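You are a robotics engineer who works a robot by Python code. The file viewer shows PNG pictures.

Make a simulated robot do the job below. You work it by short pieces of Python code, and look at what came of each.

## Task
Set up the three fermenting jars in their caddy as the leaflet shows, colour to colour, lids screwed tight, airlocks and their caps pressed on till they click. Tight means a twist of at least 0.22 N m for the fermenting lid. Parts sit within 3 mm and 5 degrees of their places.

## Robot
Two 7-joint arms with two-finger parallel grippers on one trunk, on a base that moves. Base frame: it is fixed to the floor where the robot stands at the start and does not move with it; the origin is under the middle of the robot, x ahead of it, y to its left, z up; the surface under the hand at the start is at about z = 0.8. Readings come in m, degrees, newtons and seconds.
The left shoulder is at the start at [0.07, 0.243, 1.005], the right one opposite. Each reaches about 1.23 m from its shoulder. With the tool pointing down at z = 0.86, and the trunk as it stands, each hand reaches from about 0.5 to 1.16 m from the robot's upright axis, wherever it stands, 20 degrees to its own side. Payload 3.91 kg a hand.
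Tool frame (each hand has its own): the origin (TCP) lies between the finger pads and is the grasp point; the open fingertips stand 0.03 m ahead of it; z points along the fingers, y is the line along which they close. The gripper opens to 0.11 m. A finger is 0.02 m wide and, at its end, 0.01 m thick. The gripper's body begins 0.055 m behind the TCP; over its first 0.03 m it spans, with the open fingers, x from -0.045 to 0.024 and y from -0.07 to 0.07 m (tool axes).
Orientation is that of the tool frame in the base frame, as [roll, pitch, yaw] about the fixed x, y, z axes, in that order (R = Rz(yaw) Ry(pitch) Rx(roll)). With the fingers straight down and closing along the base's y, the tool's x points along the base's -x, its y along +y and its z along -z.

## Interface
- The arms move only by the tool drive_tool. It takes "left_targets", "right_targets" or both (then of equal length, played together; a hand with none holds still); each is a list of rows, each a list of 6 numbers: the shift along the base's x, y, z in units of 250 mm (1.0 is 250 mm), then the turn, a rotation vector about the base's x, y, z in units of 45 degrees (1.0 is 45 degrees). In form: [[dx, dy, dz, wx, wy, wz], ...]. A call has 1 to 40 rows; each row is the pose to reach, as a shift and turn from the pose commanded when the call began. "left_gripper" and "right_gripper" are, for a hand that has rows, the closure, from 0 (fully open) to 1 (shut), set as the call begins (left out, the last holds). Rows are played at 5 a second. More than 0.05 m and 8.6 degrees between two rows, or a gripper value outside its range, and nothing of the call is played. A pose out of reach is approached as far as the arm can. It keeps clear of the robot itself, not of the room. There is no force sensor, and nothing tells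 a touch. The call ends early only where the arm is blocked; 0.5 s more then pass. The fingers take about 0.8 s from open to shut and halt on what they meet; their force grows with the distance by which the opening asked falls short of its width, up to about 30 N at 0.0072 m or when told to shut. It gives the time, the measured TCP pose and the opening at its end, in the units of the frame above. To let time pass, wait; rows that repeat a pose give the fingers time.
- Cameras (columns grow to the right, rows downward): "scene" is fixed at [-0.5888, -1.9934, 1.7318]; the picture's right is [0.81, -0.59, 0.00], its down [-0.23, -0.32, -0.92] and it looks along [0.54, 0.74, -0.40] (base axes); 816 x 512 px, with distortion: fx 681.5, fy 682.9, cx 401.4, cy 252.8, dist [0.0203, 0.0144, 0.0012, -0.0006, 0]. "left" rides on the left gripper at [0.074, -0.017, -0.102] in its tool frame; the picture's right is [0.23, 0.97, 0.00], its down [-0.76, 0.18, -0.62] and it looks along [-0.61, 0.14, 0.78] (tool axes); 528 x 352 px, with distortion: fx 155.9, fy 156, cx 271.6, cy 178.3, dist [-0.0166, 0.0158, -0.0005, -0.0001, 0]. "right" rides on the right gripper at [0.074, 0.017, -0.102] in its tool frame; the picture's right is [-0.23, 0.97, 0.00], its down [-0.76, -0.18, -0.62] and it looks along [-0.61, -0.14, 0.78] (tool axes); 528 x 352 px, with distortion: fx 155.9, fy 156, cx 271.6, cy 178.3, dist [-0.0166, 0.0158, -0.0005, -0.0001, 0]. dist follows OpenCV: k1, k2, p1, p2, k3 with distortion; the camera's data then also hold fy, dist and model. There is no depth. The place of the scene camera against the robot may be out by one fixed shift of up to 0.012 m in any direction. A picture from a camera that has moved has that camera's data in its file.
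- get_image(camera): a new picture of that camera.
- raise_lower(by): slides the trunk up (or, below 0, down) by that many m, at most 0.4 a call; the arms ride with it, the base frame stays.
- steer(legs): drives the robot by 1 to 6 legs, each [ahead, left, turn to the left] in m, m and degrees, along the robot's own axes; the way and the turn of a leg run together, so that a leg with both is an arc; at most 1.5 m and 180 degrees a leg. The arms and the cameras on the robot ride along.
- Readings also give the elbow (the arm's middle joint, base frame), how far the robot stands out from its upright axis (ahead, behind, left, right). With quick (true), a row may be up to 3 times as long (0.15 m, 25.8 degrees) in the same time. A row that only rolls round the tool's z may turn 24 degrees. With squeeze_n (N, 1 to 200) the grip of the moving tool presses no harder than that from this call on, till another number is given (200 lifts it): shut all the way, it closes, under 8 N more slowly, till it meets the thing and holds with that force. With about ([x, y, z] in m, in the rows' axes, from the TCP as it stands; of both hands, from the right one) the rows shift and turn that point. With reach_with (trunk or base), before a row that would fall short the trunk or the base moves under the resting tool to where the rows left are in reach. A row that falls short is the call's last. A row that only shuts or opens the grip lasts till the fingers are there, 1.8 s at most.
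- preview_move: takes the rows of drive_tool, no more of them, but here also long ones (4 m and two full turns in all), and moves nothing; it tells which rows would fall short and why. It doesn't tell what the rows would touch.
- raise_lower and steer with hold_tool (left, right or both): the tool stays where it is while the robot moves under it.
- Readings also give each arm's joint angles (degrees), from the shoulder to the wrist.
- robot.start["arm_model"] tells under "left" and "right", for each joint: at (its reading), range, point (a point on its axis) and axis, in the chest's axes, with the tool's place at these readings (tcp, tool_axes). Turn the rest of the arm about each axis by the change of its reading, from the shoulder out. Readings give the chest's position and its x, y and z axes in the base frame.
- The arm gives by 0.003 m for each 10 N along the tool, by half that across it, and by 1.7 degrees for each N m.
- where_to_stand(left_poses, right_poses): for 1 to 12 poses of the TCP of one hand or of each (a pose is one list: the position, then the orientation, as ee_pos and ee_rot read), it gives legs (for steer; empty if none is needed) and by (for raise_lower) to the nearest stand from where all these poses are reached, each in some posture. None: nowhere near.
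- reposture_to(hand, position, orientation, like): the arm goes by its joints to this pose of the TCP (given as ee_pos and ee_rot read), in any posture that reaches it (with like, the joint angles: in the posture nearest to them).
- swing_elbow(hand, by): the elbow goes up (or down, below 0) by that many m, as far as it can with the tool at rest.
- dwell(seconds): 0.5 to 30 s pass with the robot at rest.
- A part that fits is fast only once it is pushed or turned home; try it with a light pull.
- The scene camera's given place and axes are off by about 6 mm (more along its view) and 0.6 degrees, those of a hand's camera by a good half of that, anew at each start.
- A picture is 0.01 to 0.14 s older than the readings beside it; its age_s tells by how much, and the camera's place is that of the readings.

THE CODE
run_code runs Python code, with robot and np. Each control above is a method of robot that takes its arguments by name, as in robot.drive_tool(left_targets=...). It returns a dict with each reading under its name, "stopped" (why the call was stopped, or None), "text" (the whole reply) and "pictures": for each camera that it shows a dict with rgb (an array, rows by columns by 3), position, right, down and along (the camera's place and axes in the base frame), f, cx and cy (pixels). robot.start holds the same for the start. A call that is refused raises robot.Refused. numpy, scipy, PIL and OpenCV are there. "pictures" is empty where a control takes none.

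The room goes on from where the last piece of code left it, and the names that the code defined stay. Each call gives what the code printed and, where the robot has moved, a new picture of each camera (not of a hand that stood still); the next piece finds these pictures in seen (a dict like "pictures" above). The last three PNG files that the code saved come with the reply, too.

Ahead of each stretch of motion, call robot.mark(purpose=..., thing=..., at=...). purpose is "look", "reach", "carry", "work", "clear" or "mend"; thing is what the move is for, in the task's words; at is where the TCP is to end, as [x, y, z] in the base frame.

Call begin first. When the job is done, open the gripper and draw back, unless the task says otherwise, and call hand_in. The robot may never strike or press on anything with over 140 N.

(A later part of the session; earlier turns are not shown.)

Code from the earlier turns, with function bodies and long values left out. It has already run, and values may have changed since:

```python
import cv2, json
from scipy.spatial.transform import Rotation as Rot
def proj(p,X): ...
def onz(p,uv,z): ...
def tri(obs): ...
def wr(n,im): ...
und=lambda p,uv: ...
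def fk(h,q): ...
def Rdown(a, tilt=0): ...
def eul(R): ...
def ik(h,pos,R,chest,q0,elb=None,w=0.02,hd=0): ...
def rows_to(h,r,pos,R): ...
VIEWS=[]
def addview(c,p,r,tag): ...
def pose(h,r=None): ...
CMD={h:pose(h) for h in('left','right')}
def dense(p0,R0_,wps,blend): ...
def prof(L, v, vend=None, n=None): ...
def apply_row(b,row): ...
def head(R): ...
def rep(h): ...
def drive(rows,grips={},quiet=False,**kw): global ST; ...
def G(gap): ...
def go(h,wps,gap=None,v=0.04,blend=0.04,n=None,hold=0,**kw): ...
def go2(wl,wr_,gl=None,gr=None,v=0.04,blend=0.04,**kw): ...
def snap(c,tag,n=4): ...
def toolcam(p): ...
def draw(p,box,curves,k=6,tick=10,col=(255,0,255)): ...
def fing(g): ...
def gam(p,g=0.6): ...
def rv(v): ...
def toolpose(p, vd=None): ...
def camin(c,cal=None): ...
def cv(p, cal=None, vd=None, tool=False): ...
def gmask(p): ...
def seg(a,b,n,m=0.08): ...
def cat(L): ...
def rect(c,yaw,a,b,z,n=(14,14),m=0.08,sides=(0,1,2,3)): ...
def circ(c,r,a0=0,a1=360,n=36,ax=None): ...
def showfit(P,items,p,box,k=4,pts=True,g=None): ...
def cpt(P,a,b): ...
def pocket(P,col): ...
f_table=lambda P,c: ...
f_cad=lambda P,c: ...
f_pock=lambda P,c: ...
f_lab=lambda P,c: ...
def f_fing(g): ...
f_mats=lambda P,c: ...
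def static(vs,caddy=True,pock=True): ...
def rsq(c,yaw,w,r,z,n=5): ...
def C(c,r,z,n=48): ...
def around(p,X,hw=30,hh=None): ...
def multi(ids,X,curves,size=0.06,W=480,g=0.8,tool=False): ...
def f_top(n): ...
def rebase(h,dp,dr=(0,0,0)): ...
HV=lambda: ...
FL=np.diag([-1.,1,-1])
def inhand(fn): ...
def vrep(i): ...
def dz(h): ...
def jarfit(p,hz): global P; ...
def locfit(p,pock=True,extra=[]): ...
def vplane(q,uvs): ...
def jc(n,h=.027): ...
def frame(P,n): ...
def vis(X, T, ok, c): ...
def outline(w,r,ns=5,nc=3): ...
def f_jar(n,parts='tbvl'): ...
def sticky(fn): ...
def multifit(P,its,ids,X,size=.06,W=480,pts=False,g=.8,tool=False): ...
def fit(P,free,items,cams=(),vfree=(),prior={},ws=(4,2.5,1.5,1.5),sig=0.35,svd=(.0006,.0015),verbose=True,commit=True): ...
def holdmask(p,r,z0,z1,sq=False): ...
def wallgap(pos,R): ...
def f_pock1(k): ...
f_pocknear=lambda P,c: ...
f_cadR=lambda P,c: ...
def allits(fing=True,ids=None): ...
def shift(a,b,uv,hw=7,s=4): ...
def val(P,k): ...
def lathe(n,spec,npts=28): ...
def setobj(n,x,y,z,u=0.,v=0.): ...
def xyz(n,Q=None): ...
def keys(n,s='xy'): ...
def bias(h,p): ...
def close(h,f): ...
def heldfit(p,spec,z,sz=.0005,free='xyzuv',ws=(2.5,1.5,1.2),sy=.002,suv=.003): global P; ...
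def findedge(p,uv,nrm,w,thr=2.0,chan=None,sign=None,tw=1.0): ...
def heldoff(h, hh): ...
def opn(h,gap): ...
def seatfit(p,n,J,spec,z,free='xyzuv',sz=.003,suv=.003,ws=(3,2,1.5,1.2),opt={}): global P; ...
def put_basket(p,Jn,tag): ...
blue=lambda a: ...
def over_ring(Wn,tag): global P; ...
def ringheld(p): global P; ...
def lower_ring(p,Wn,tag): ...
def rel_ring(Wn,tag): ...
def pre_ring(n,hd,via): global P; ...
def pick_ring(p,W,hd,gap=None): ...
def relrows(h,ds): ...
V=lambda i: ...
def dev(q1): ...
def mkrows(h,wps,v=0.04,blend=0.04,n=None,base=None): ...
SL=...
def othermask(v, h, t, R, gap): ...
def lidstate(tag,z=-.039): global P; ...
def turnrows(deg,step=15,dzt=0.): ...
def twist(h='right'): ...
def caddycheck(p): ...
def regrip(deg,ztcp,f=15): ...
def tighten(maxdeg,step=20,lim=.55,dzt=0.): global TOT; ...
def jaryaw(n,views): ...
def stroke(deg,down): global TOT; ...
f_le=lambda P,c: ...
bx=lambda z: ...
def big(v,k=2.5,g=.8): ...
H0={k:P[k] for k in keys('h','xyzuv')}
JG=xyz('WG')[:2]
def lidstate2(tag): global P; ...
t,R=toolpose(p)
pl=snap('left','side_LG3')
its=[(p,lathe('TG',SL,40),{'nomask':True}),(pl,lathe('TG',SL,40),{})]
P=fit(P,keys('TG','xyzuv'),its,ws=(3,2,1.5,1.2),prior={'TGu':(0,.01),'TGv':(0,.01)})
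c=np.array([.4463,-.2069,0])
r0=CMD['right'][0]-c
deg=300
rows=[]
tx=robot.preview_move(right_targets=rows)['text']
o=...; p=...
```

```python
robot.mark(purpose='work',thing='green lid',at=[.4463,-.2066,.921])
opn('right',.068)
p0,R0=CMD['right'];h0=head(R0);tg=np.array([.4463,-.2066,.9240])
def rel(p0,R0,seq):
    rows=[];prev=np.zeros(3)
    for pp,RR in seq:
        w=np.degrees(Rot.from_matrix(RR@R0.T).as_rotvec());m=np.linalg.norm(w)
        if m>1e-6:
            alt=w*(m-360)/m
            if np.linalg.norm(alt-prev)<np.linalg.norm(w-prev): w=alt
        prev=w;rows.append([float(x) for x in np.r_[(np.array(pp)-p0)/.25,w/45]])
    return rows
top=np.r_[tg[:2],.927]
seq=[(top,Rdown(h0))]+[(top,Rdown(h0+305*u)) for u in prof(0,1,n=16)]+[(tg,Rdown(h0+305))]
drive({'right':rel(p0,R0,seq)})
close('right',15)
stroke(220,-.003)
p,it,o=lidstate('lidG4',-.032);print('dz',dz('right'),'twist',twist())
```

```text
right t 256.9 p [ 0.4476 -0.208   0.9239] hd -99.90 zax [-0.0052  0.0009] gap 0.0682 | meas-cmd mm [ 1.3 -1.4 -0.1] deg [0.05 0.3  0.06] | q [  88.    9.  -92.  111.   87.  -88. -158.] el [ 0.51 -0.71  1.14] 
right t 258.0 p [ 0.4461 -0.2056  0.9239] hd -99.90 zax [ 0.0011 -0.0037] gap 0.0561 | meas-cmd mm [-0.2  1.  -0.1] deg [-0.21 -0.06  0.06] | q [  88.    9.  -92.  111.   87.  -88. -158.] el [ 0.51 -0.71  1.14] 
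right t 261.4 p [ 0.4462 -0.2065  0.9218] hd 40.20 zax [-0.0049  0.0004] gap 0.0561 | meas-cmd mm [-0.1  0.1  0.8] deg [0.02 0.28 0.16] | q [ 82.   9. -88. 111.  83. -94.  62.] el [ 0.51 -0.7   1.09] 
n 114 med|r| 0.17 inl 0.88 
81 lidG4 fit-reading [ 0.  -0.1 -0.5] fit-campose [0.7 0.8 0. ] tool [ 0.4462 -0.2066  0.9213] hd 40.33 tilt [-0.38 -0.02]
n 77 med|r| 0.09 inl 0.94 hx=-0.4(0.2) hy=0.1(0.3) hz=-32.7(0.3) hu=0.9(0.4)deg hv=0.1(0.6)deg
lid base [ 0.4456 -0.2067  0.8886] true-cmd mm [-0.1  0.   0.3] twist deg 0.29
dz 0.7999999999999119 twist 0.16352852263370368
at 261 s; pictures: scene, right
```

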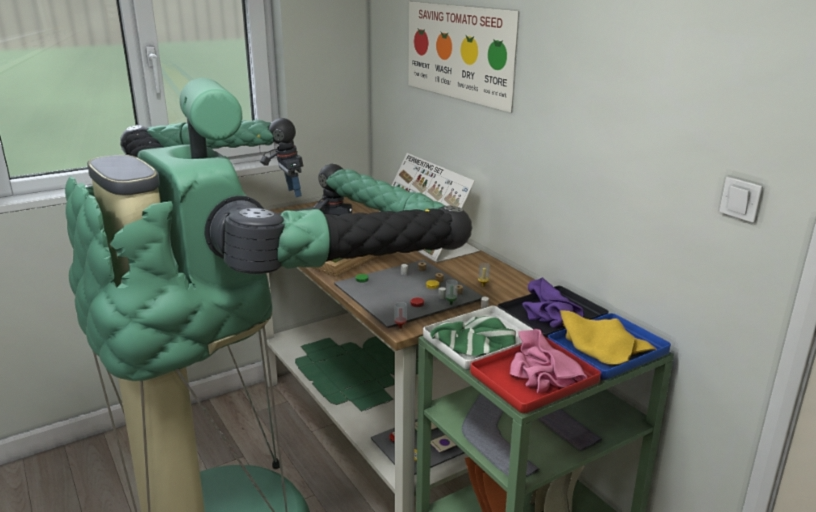

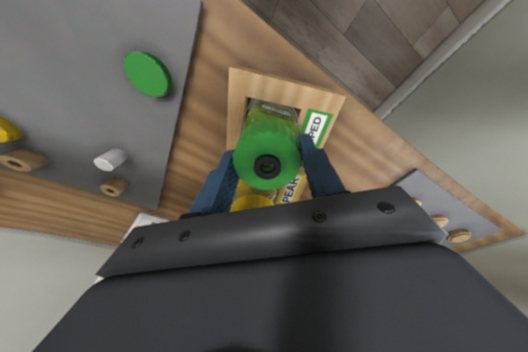

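```python
tighten(75,15,.45)
p,it,o=lidstate('lidG5',-.032);Q=caddycheck(p)
Q=fit(P,['JGx','JGy','JG_yaw'],[(p,f_jar('JG','tl'),{})],ws=(2.5,2,1.5,1.2))
wr('a.png',multifit(Q,[(p,f_jar('JG','tl'),{})],[p['id']],np.r_[JG,.87],.07,700))
```

```text
total 535 twist 0.26 dz 0.7 j7 76.5 gap 0.0561
total 550 twist 0.36 dz 0.5 j7 91.4 gap 0.0561
total 565 twist 0.86 dz -0.5 j7 105.7 gap 0.0561
n 114 med|r| 0.09 inl 0.96 
82 lidG5 fit-reading [-0.6  0.1 -0.1] fit-campose [0.3 0.3 0.7] tool [ 0.4469 -0.2065  0.9204] hd -4.00 tilt [-0.38  0.06]
n 79 med|r| 0.15 inl 0.95 hx=-1.4(0.3) hy=-0.0(0.3) hz=-32.2(0.3) hu=0.5(0.4)deg hv=0.4(0.6)deg
lid base [ 0.4453 -0.2064  0.8882] true-cmd mm [ 0.6  0.1 -0.6] twist deg 0.97
caddy shift mm [-0.  -0.1] turn -0.06
n 4 med|r| 0.35 inl 1.00 JGx=446.1(2.3) JGy=-205.7(2.7) JG_yaw=12.22(10.72)
at 263 s; pictures: scene, right, a.png
```

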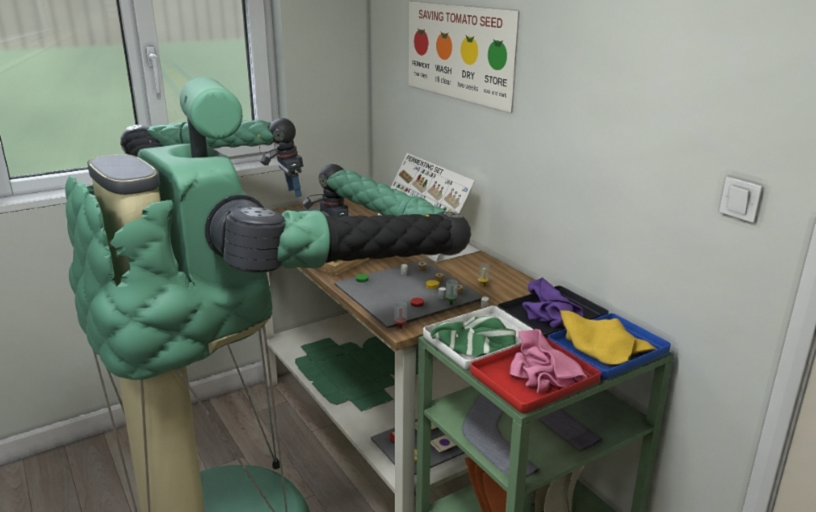

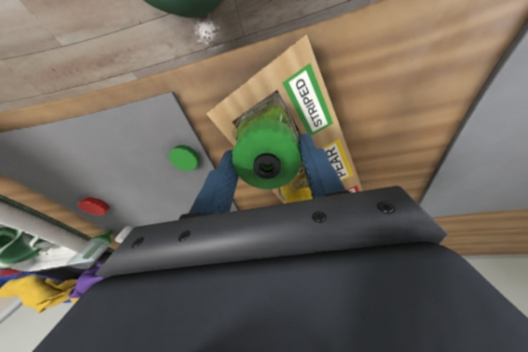

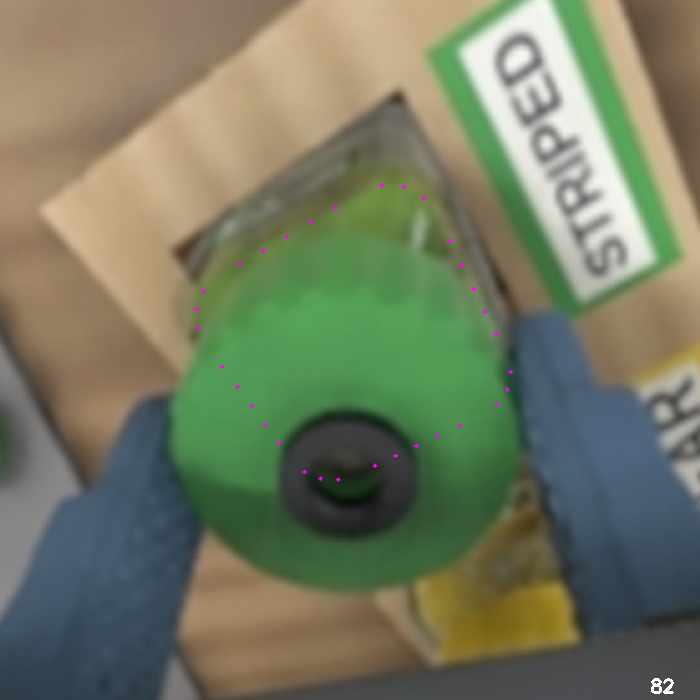

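```python
drive({'right':turnrows(-5.7,8)});print('twist',twist())
p,it,o=lidstate('lidG6',-.032);t,R=toolpose(p)
pl=snap('left','side_LG4');pl['_m']=gmask(pl)|othermask(pl,'right',t,R,.0561);locfit(pl,False)
setobj('TG',*o)
its=[(p,lathe('TG',SL,40),{'nomask':True}),(pl,lathe('TG',SL,40),{})]
P=fit(P,keys('TG','xyzuv'),its,ws=(3,2,1.5,1.2),prior={'TGu':(0,.003),'TGv':(0,.003)})
its2=[(pl,f_jar('JG','l'),{}),(pl,f_jar('JY','l'),{})]
Q=fit(P,['JGx','JGy','JG_yaw'],its2[:1],ws=(2.5,2,1.5,1.2),prior={'JGx':(P['TGx'],.0005),'JGy':(P['TGy'],.0005)})
wr('a.png',multifit(Q,its+its2,[p['id'],pl['id']],np.r_[JG,.87],.07,700))
```

```text
right t 264.0 p [ 0.4478 -0.2064  0.9205] hd 0.50 zax [-0.0018  0.0017] gap 0.0558 | meas-cmd mm [ 1.5  0.2 -0.5] deg [ 0.1   0.1  -0.24] | q [ 80.   9. -86. 111.  82. -95. 101.] el [ 0.5  -0.71  1.07] 
twist -0.23620922530030702
n 109 med|r| 0.12 inl 0.96 
83 lidG6 fit-reading [-0.6  0.2  0. ] fit-campose [0.2 1.5 0.4] tool [ 0.4472 -0.2062  0.9205] hd 0.51 tilt [-0.26  0.1 ]
n 78 med|r| 0.12 inl 0.92 hx=-1.6(0.2) hy=0.2(0.3) hz=-31.9(0.3) hu=0.7(0.4)deg hv=0.0(0.6)deg
lid base [ 0.4455 -0.206   0.8886] true-cmd mm [ 0.9  0.4 -0.5] twist deg -0.23
n 158 med|r| 0.12 inl 0.94 
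84 side_LG4 fit-reading [-1.1  0.2 -0.6] fit-campose [-0.4  0.9  0.2] tool [0.4295 0.0306 1.03  ] hd -9.91 tilt [ 7.89 -1.51]
n 126 med|r| 0.17 inl 0.79 TGx=446.0(0.2) TGy=-206.1(0.2) TGz=887.9(0.2) TGu=0.5(0.4)deg TGv=-0.1(0.5)deg
n 16 med|r| 0.18 inl 0.88 JGx=446.0(0.5) JGy=-205.9(0.3) JG_yaw=12.96(1.21)
at 264 s; pictures: scene, right, a.png
```

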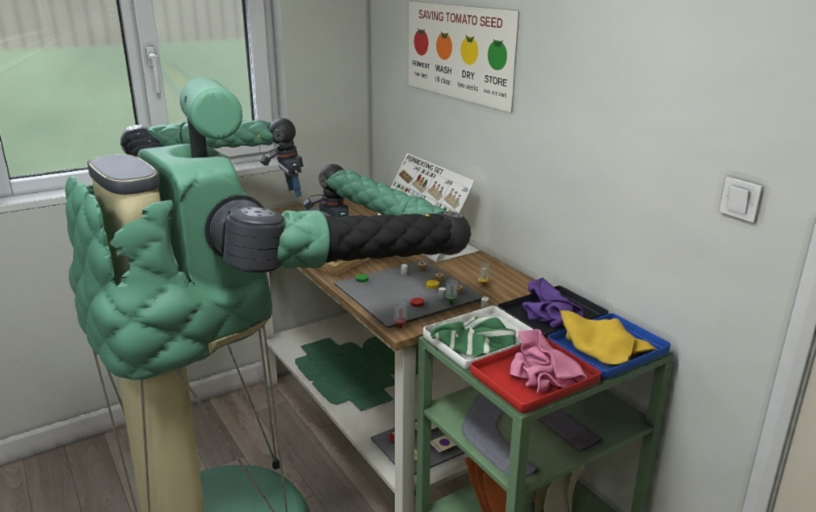

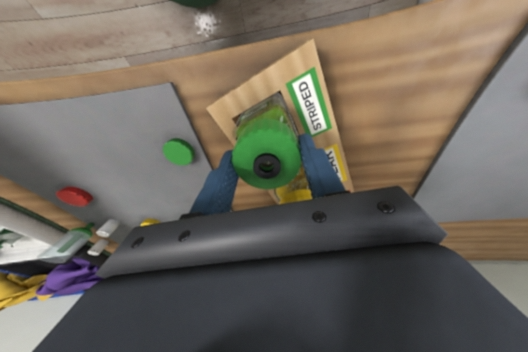

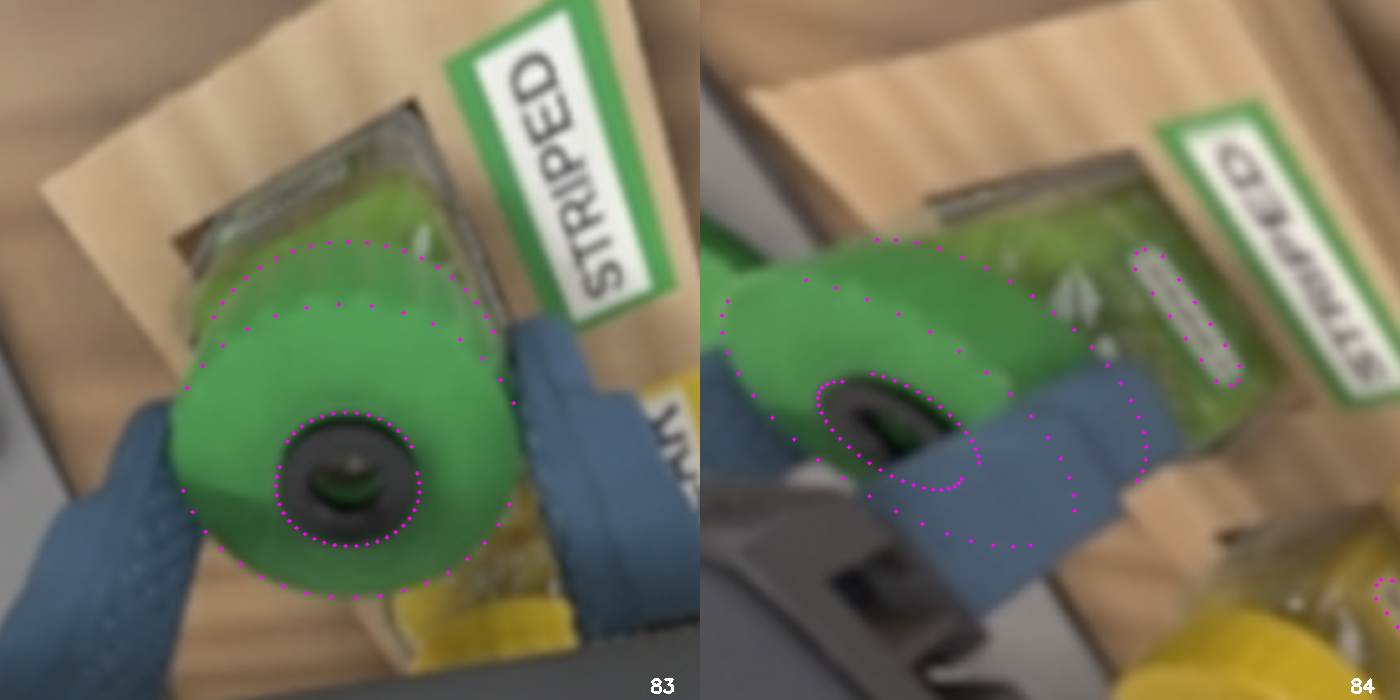

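```python
AL={'AY':(.7535,-.5917,.800),'AG':(.59,-.64,.8075),'AR':(.385,-.655,.800)}
def vis(X,ids=None,minpx=0):
    out=[]
    for v in VIEWS:
        q=cv(v);d=np.array(X)-q['position'];z=d@q['along']
        if z<=.02: continue
        uv=proj(q,np.array([X]))[0];H,W=v['rgb'].shape[:2]
        if not(5<uv[0]<W-5 and 5<uv[1]<H-5): continue
        if v['cam']!='scene' and gmask(v)[int(uv[1]),int(uv[0])]: continue
        out.append((round(float(q['f']/z*(np.linalg.norm(d)/z)**.5/1000),2),v['id']))
    return sorted(out,reverse=True)[:10]
for k,X in AL.items():
    X=np.array(X)+[0,0,.035];l=vis(X);print(k,l)
    ids=[i for _,i in l[:4]]+[0]
    wr(k+'.png',multi(ids,X,[],.06,380))
```

```text
AY [(0.79, 46), (0.62, 66), (0.59, 78), (0.59, 76), (0.59, 50), (0.58, 49), (0.57, 65), (0.56, 74), (0.56, 47), (0.42, 69)]
AG [(0.74, 71), (0.66, 70), (0.61, 83), (0.56, 82), (0.45, 45), (0.35, 4), (0.35, 2), (0.34, 5), (0.34, 0)]
AR [(0.72, 45), (0.51, 4), (0.51, 2), (0.36, 5), (0.36, 0)]
at 264 s; pictures: AY.png, AG.png, AR.png
```

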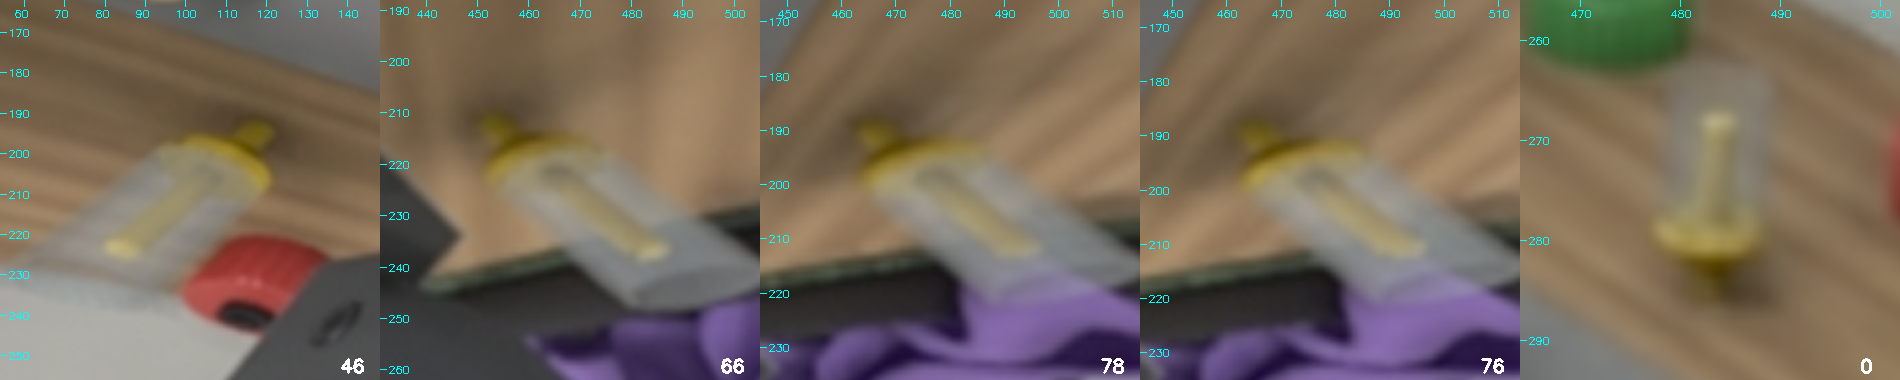

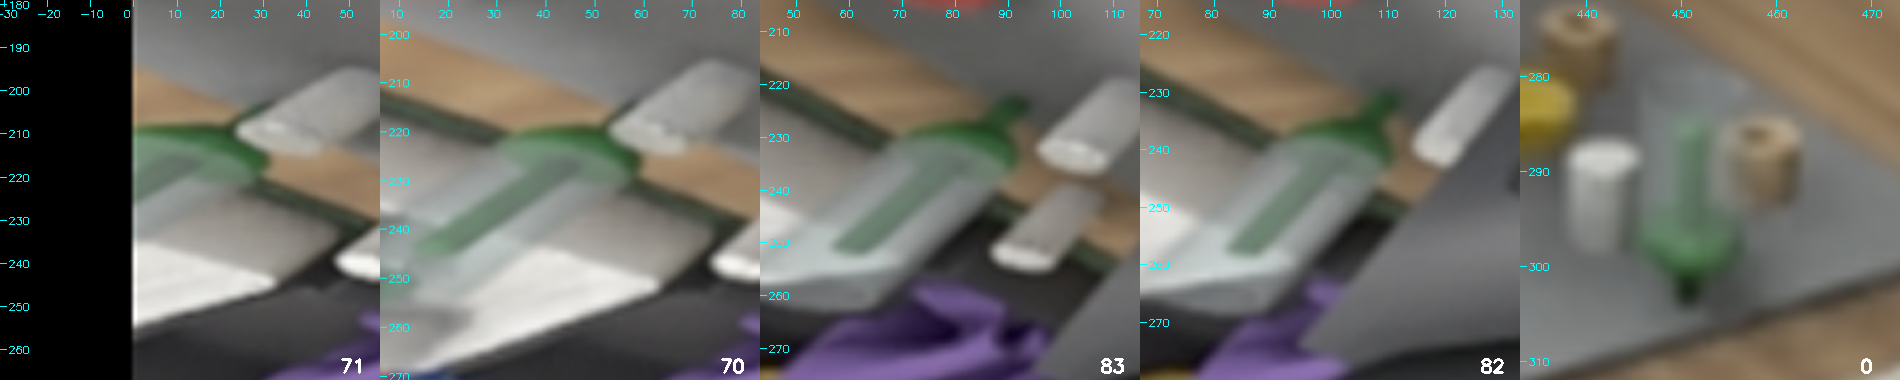

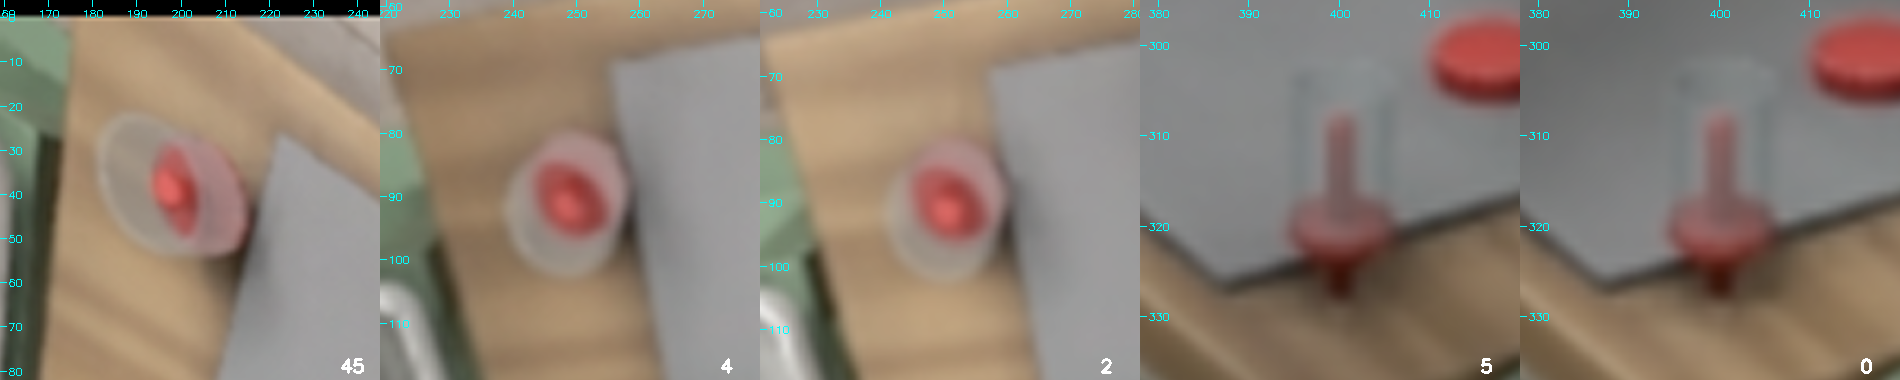

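```python
P.update(asr=.005,ash=.014,abr=.018,ab0=.019,ab1=.024,acr=.017,ach=.075,atr=.005,ath=.060)
SA=[('s','asr',.001,'asr','ash',3),('c','asr',0.,'near'),('c','abr','ab0','near'),('c','abr','ab1','near'),('s','acr',.028,'acr','ach',6),('c','acr','ach','all'),('s','atr',.03,'atr','ath',5),('c','atr','ath','far')]
for k,X in AL.items(): setobj(k,*X)
VA={'AY':[46,66,76,50,74,0],'AG':[70,82,83,45,0],'AR':[45,2,4,0]}
P['AGx'],P['AGy']=tri([(V(83),(91,224)),(V(82),(109,231.5)),(V(0),(450.7,303))])[:2] if np.ndim(tri([(V(83),(91,224)),(V(0),(450.7,303))])[0])==0 else tri([(V(83),(91,224)),(V(82),(109,231.5)),(V(0),(450.7,303))])[0][:2]
print(xyz('AG'),onz(V(0),(400,327),.8))
its={k:[(VIEWS[i],lathe(k,SA,24),{}) for i in VA[k]] for k in VA}
for k in VA: wr(k+'.png',multifit(P,its[k],VA[k][:4]+[0] if k!='AR' else VA[k],xyz(k)+[0,0,.035],.06,380))
```

```text
[ 0.5803 -0.64    0.8075] [ 0.3872 -0.6531  0.8   ]
at 264 s; pictures: AY.png, AG.png, AR.png
```

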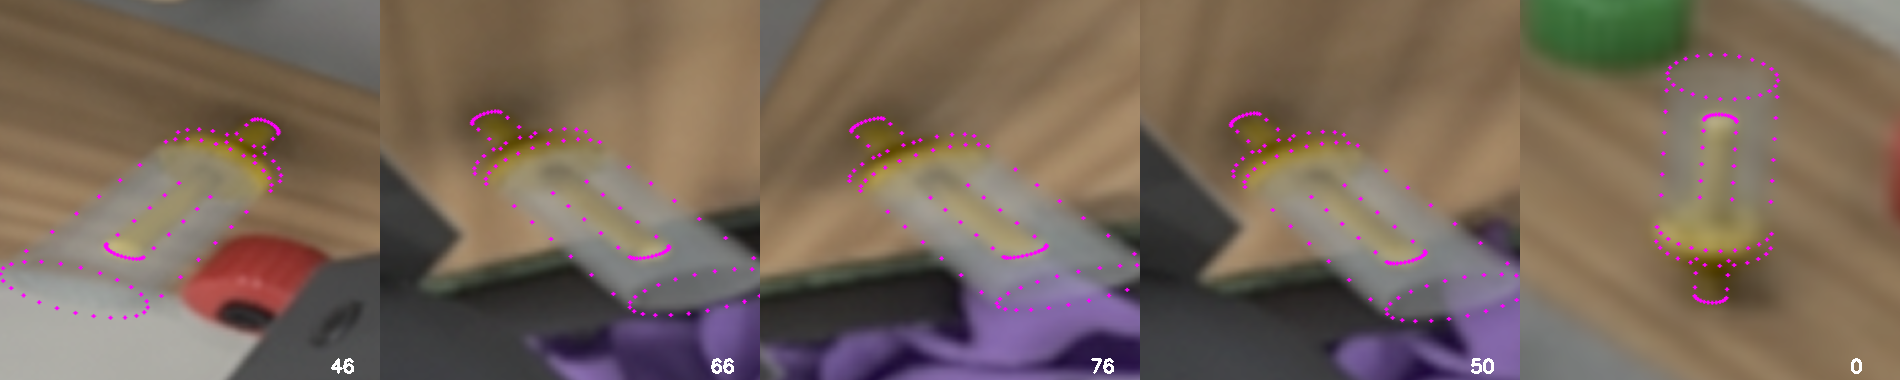

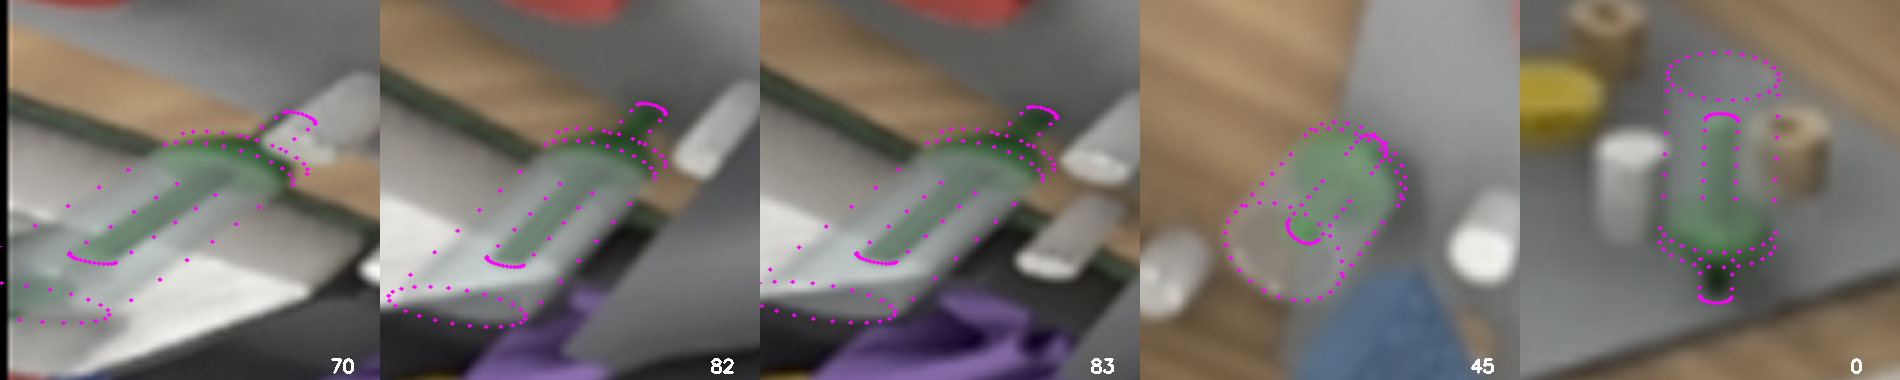

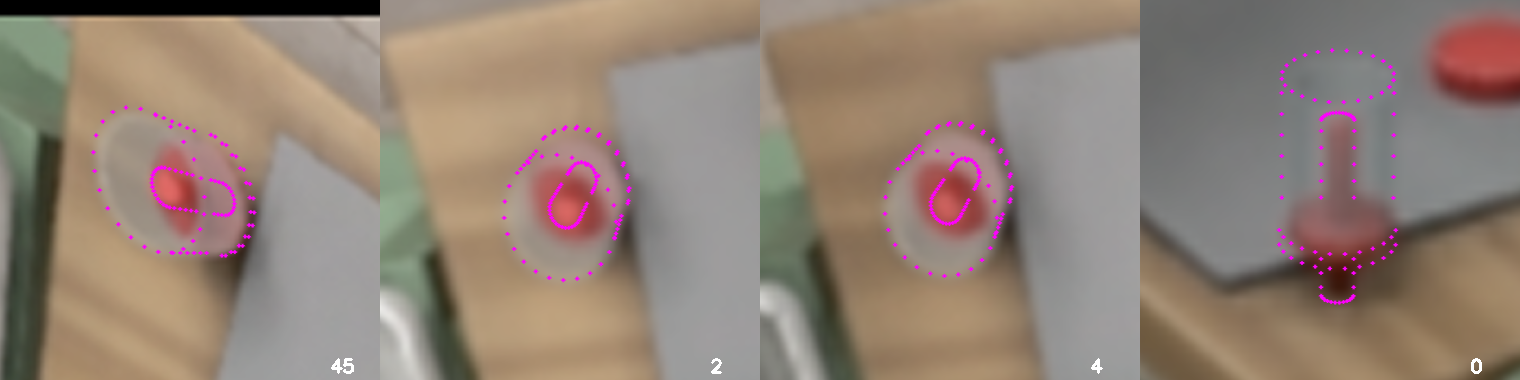

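```python
P.update(abr=.016,acr=.016,ab0=.021,ab1=.024,ach=.074,asr=.0045,atr=.0045,ath=.059)
SA=[('s','asr',.001,'asr',.011,3),('c','asr',0.,'near'),('c','acr','ab1','near'),('s','acr',.028,'acr','ach',6),('c','acr','ach','far'),('s','atr',.03,'atr','ath',5),('c','atr','ath','far')]
its={k:[(VIEWS[i],lathe(k,SA,24),{}) for i in VA[k]] for k in VA}
allit=sum(its.values(),[])
P=fit(P,['AYx','AYy','AGx','AGy','ARx','ARy','asr','ab1','acr','ach','atr','ath'],allit,ws=(2,1.5,1.2,1.2))
for k in VA: wr(k+'.png',multifit(P,its[k],VA[k][:4]+[0] if k!='AR' else VA[k],xyz(k)+[0,0,.035],.06,380))
```

```text
n 1146 med|r| 0.29 inl 0.72 AYx=753.5(0.1) AYy=-592.0(0.2) AGx=580.4(0.1) AGy=-639.9(0.2) ARx=386.1(0.1) ARy=-655.6(0.1) asr=5.1(0.2) ab1=22.5(0.2) acr=16.6(0.1) ach=73.0(0.1) atr=4.6(0.1) ath=60.4(0.1)
at 264 s; pictures: AY.png, AG.png, AR.png
```

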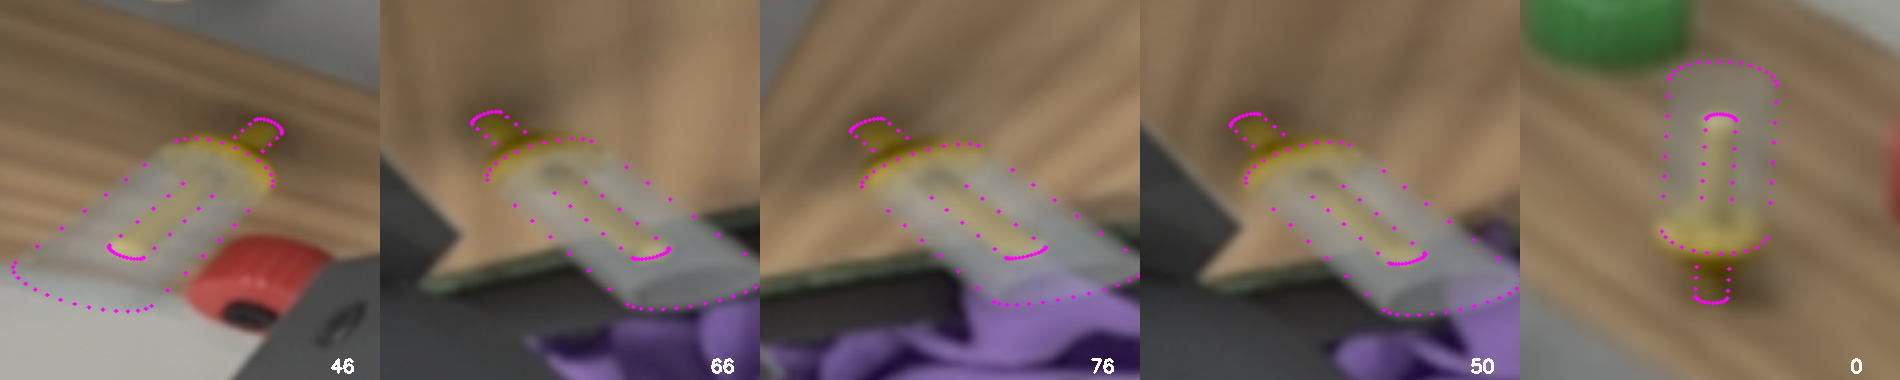

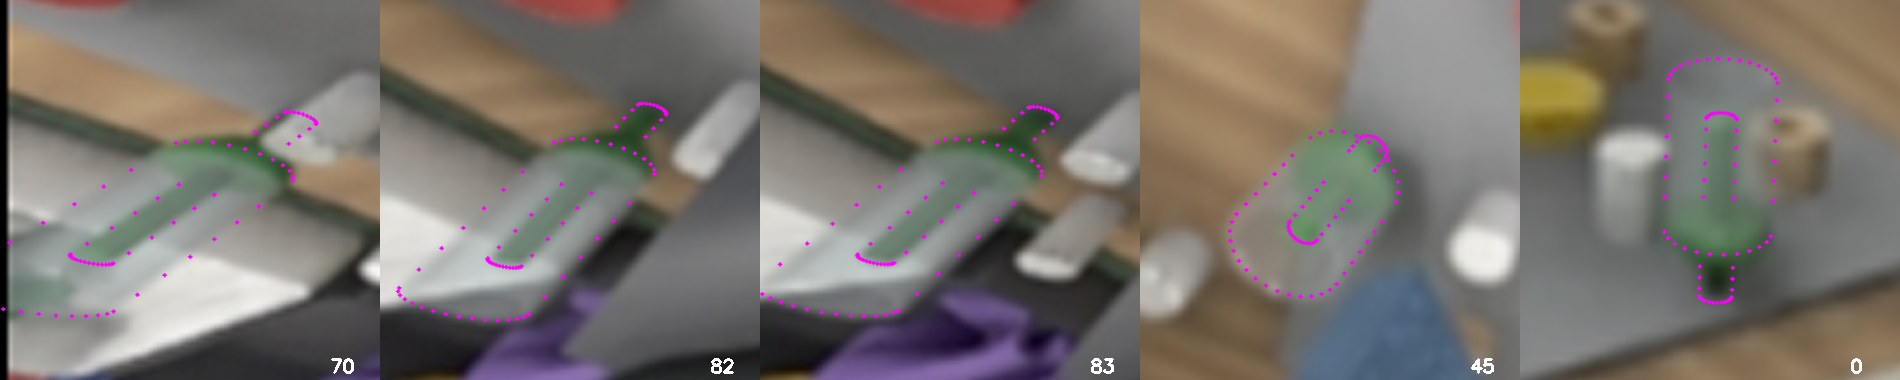

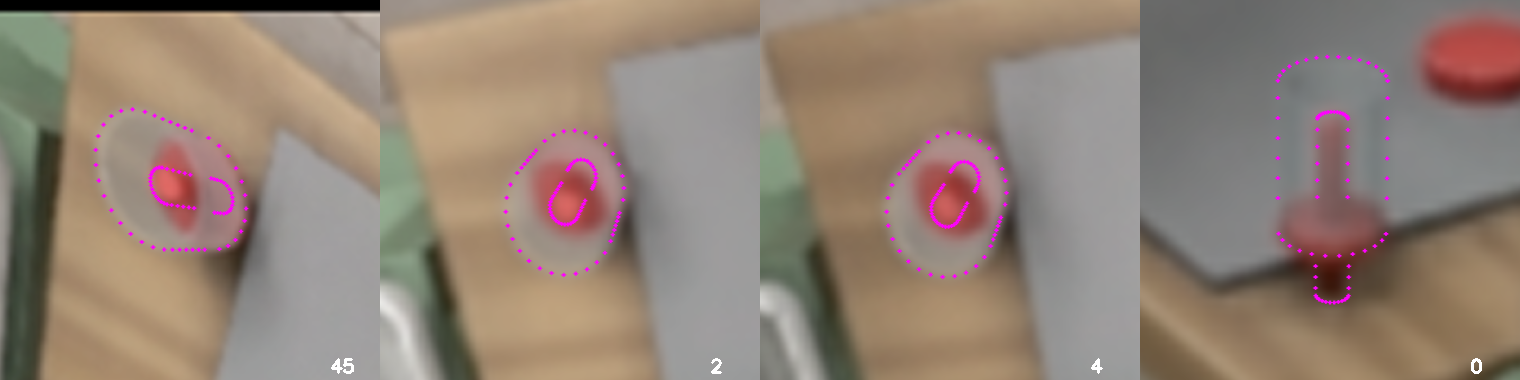

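```python
X=np.array([.83,-.16,.93]);print(vis(X)); print(vis([.80,-.30,.88])); print(vis([.80,-.1,.88]))
```

```text
[(0.84, 80), (0.5, 3), (0.5, 1), (0.28, 5), (0.28, 0)]
[(1.35, 65), (1.07, 59), (0.62, 6), (0.55, 3), (0.55, 1), (0.29, 5), (0.29, 0)]
[(1.51, 16), (1.41, 29), (1.41, 28), (1.4, 43), (1.38, 42), (1.37, 41), (1.31, 40), (1.2, 27), (1.15, 58), (1.04, 7)]
at 264 s; pictures: none, as the robot has not moved
```

```python
b0=np.array([.7444,-.3639,.8045]);up=np.array([.8937,-.3745,1.065])-b0;hz_=np.array([.0708,.9975,0])
def leaf(i,u0=0,u1=.42,v0=0,v1=1,res=.0004):
    q=cv(VIEWS[i]);us=np.arange(u1,u0,-res);vs=np.arange(v1,v0,-res/np.linalg.norm(up))
    X=b0+vs[:,None,None]*up+us[None,:,None]*hz_
    uv=proj(q,X).astype(np.float32);return cv2.remap(gam(q,.9)['rgb'],uv[...,0],uv[...,1],cv2.INTER_CUBIC)
wr('a.png',np.hstack([leaf(3,res=.0005),leaf(0,res=.0005)]))
wr('b.png',np.hstack([leaf(65,0,.25,0,.7),leaf(59,0,.25,0,.7),leaf(16,.15,.42,0,.7)]))
```

```text
at 264 s; pictures: a.png, b.png
```

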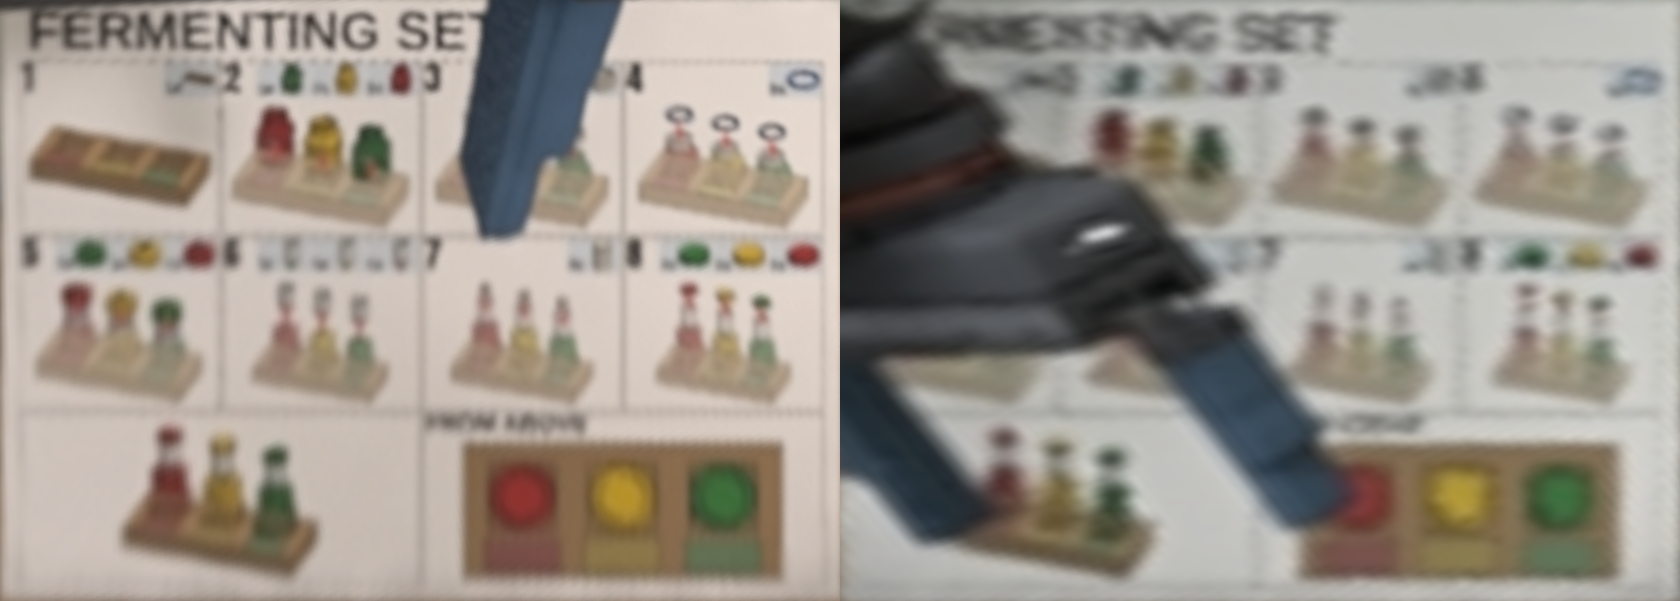

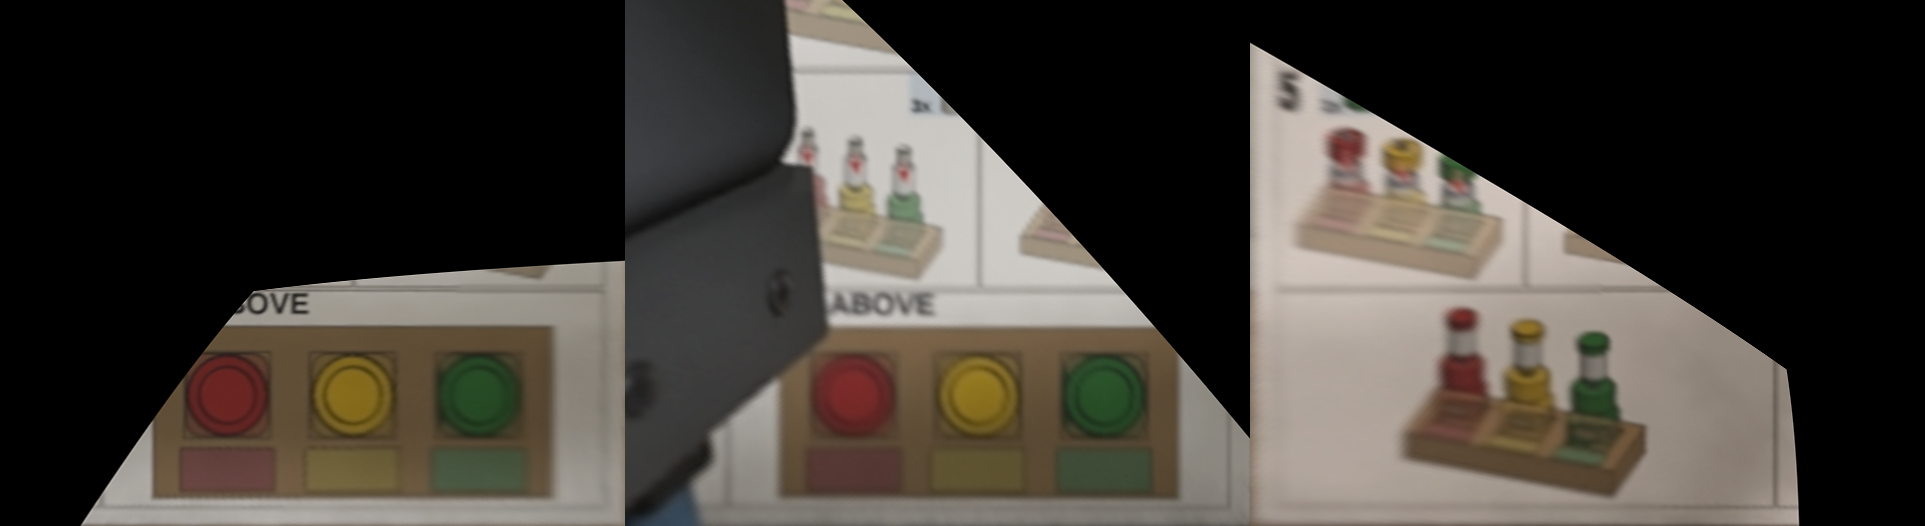

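```python
robot.mark(purpose='clear',thing='green lid',at=[.4463,-.2066,.97])
opn('right',.068)
A=xyz('AG');Ra=Rdown(75)
robot.mark(purpose='reach',thing='green airlock',at=[float(x) for x in A+[0,0,.058]])
go('right',[(CMD['right'][0]+[0,0,.055],None),(A+[-.01,.03,.15],Ra),(A+[0,0,.116],Ra)],v=.045,blend=.04)
p=snap('right','pre_AG');t,R=locfit(p,False)
wr('a.png',big(p))
```

```text
right t 268.0 p [ 0.5814 -0.6403  0.9222] hd 75.00 zax [-0.0012  0.0021] gap 0.068 | meas-cmd mm [ 1.  -0.4 -1.3] deg [0.12 0.07 0.  ] | q [ 80.  53. -82. 118.  84. -92. -11.] el [ 0.32 -1.07  1.1 ] 
n 58 med|r| 0.11 inl 0.98 
85 pre_AG fit-reading [-0.1  0.2  0.4] fit-campose [0.1 1.8 1.7] tool [ 0.5813 -0.6401  0.9226] hd 74.99 tilt [-0.1   0.14]
at 268 s; pictures: scene, right, a.png
```

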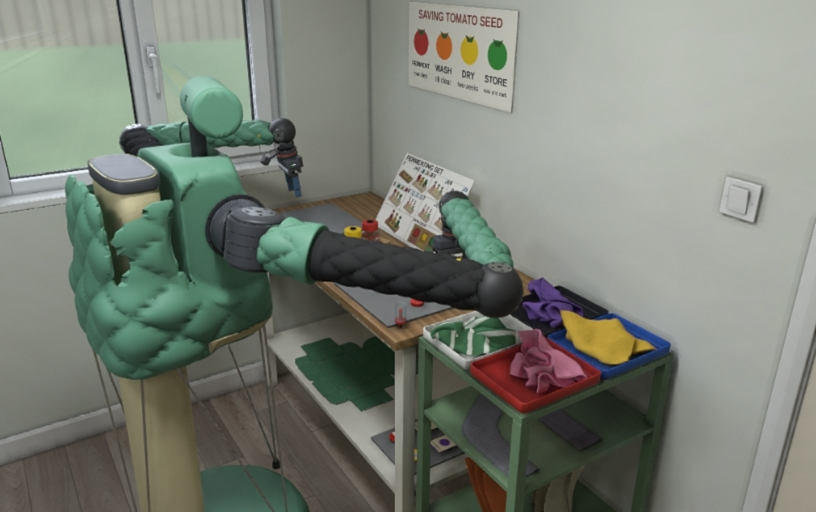

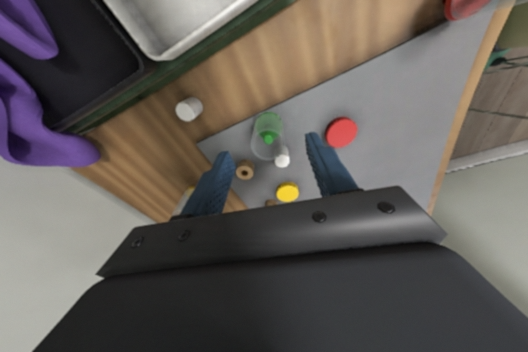

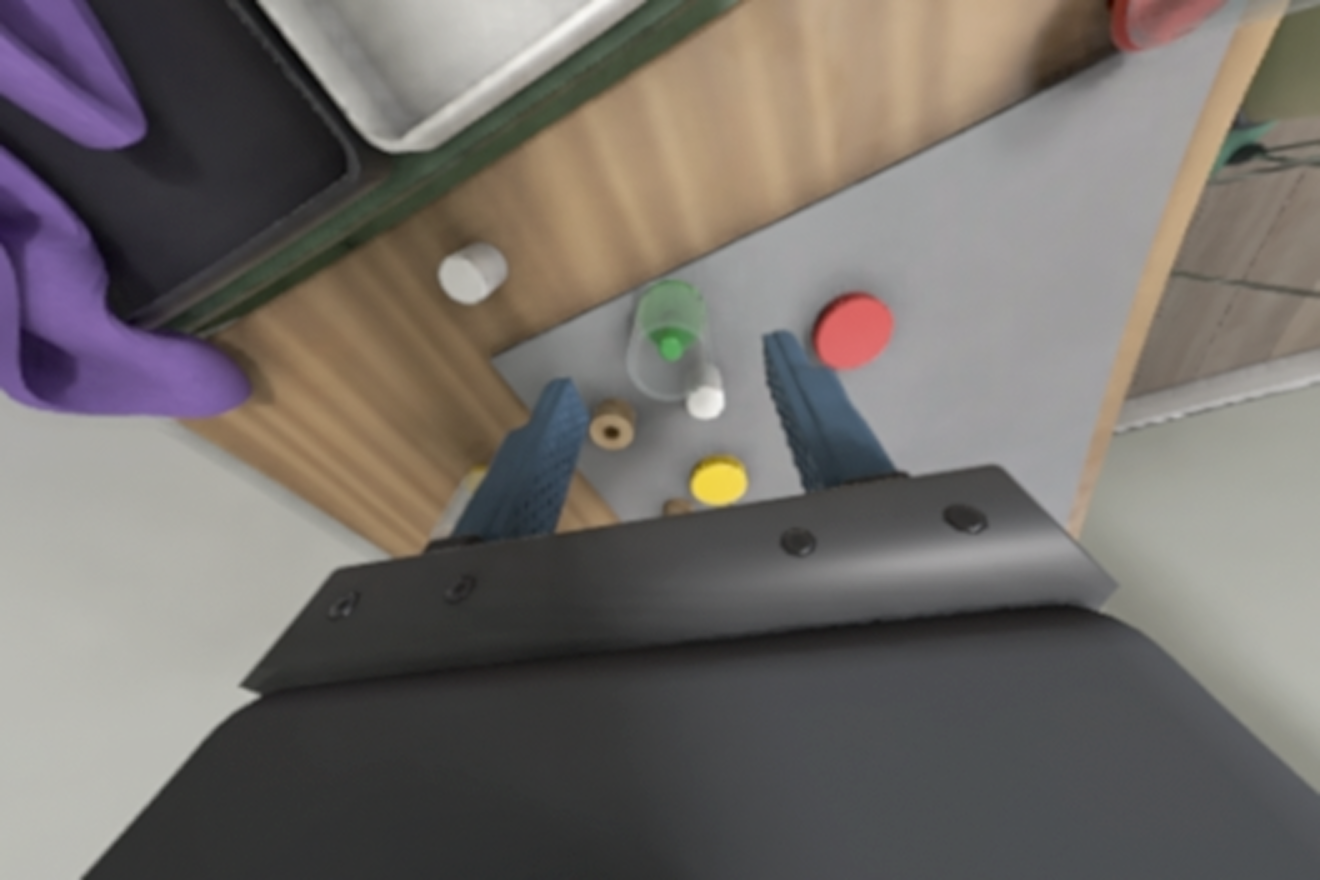

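```python
P['aci']=.015
SA2=[('c','acr','ab1','near'),('s','acr',.028,'acr','ach',6),('c','acr','ach','far'),('c','aci','ach',(-70,70)),('c','atr','ath','far')]
it=[(p,lathe('AG',SA2,36),{})]
Q=fit(P,keys('AG','xy')+['aci'],it,ws=(2,1.5,1.2,1.2))
print(bias('right',p))
wr('a.png',np.hstack([multifit(Q,it,[p['id']],xyz('AG')+[0,0,.05],.045,700),multifit(Q,[],[p['id']],xyz('AG')+[0,0,.05],.045,700)]))
```

```text
n 89 med|r| 0.34 inl 0.67 AGx=580.9(0.2) AGy=-640.3(0.1) aci=14.5(0.2)
[ 0.0009 -0.0002 -0.0009]
at 268 s; pictures: a.png
```

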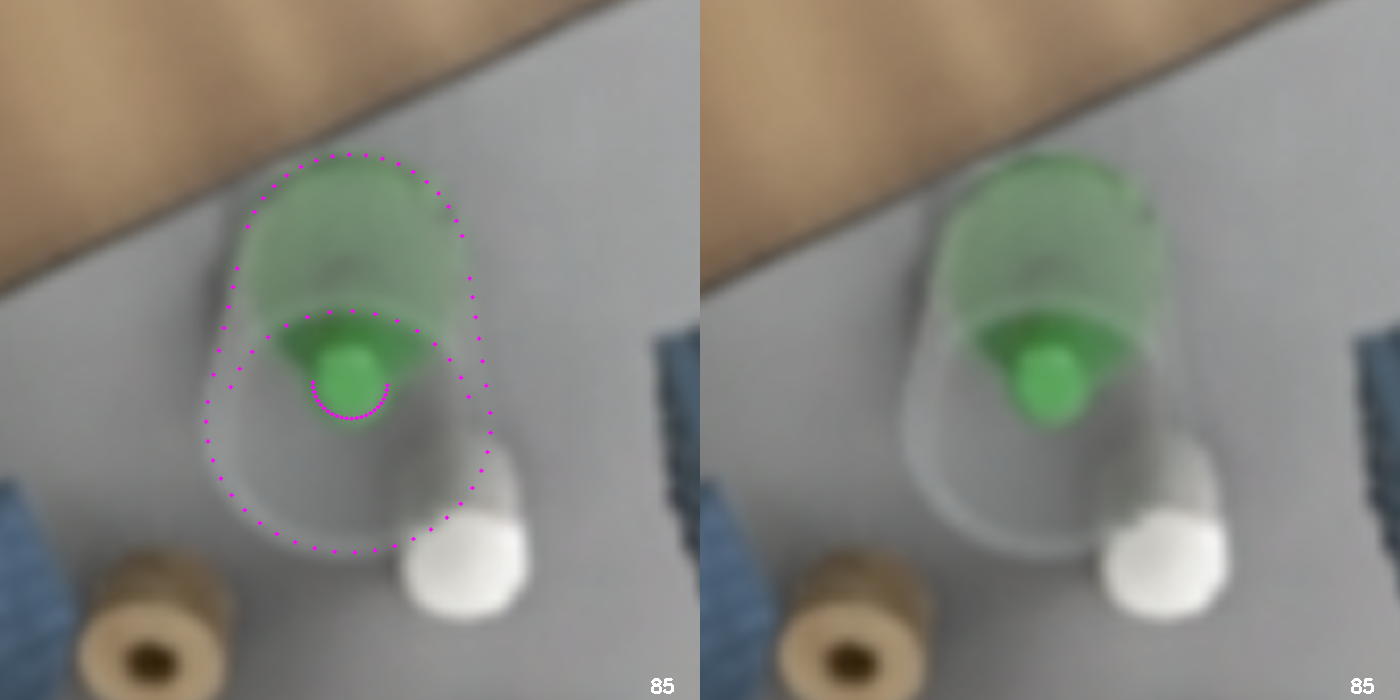

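```python
P=Q;A=xyz('AG');tg=A+[0,0,.058]-bias('right',p)*[.7,.7,.5]
go('right',[(tg,Ra)],gap=.054,v=.03)
close('right',22)
p=snap('right','grip_AG');holdmask(p,.018,-.04,.016);t,R=locfit(p,False)
SAH=[('c','acr','ab1',(-60,60)),('c','acr','ach',(120,240)),('c','aci','ach',(-60,60)),('c','atr','ath','far')]
it=heldfit(p,[('c',r_,h_,m_) for _,r_,h_,m_ in SAH],A[2]-t[2],sz=.0005)
print(t+R@(FL@xyz('h')),A)
wr('a.png',np.hstack([multifit(P,it,[p['id']],FL@(xyz('h')+[0,0,.05]),.045,700,tool=True),multifit(P,[],[p['id']],FL@(xyz('h')+[0,0,.05]),.045,700,tool=True)]))
```

```text
right t 268.9 p [ 0.5796 -0.6396  0.8656] hd 74.90 zax [-0.0021 -0.0012] gap 0.0539 | meas-cmd mm [-0.6  0.6 -0.4] deg [-0.07  0.12 -0.1 ] | q [ 76.  53. -84. 116.  79. -89. -12.] el [ 0.32 -1.07  1.08] 
right t 270.1 p [ 0.5816 -0.6391  0.8656] hd 75.00 zax [-0.0047 -0.0042] gap 0.0332 | meas-cmd mm [ 1.4  1.1 -0.4] deg [-0.24  0.27 -0.  ] | q [ 76.  53. -84. 116.  80. -89. -12.] el [ 0.32 -1.07  1.08] 
n 51 med|r| 0.10 inl 1.00 
86 grip_AG fit-reading [-0.5 -0.3  0.1] fit-campose [0.1 0.4 0.5] tool [ 0.5811 -0.6394  0.8657] hd 75.04 tilt [-0.32 -0.2 ]
n 35 med|r| 0.29 inl 0.74 hx=-0.6(0.4) hy=-0.3(0.7) hz=-57.9(0.4) hu=0.2(0.4)deg hv=0.5(0.6)deg
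[ 0.5809 -0.6403  0.8079] [ 0.5809 -0.6403  0.8075]
at 270 s; pictures: scene, right, a.png
```

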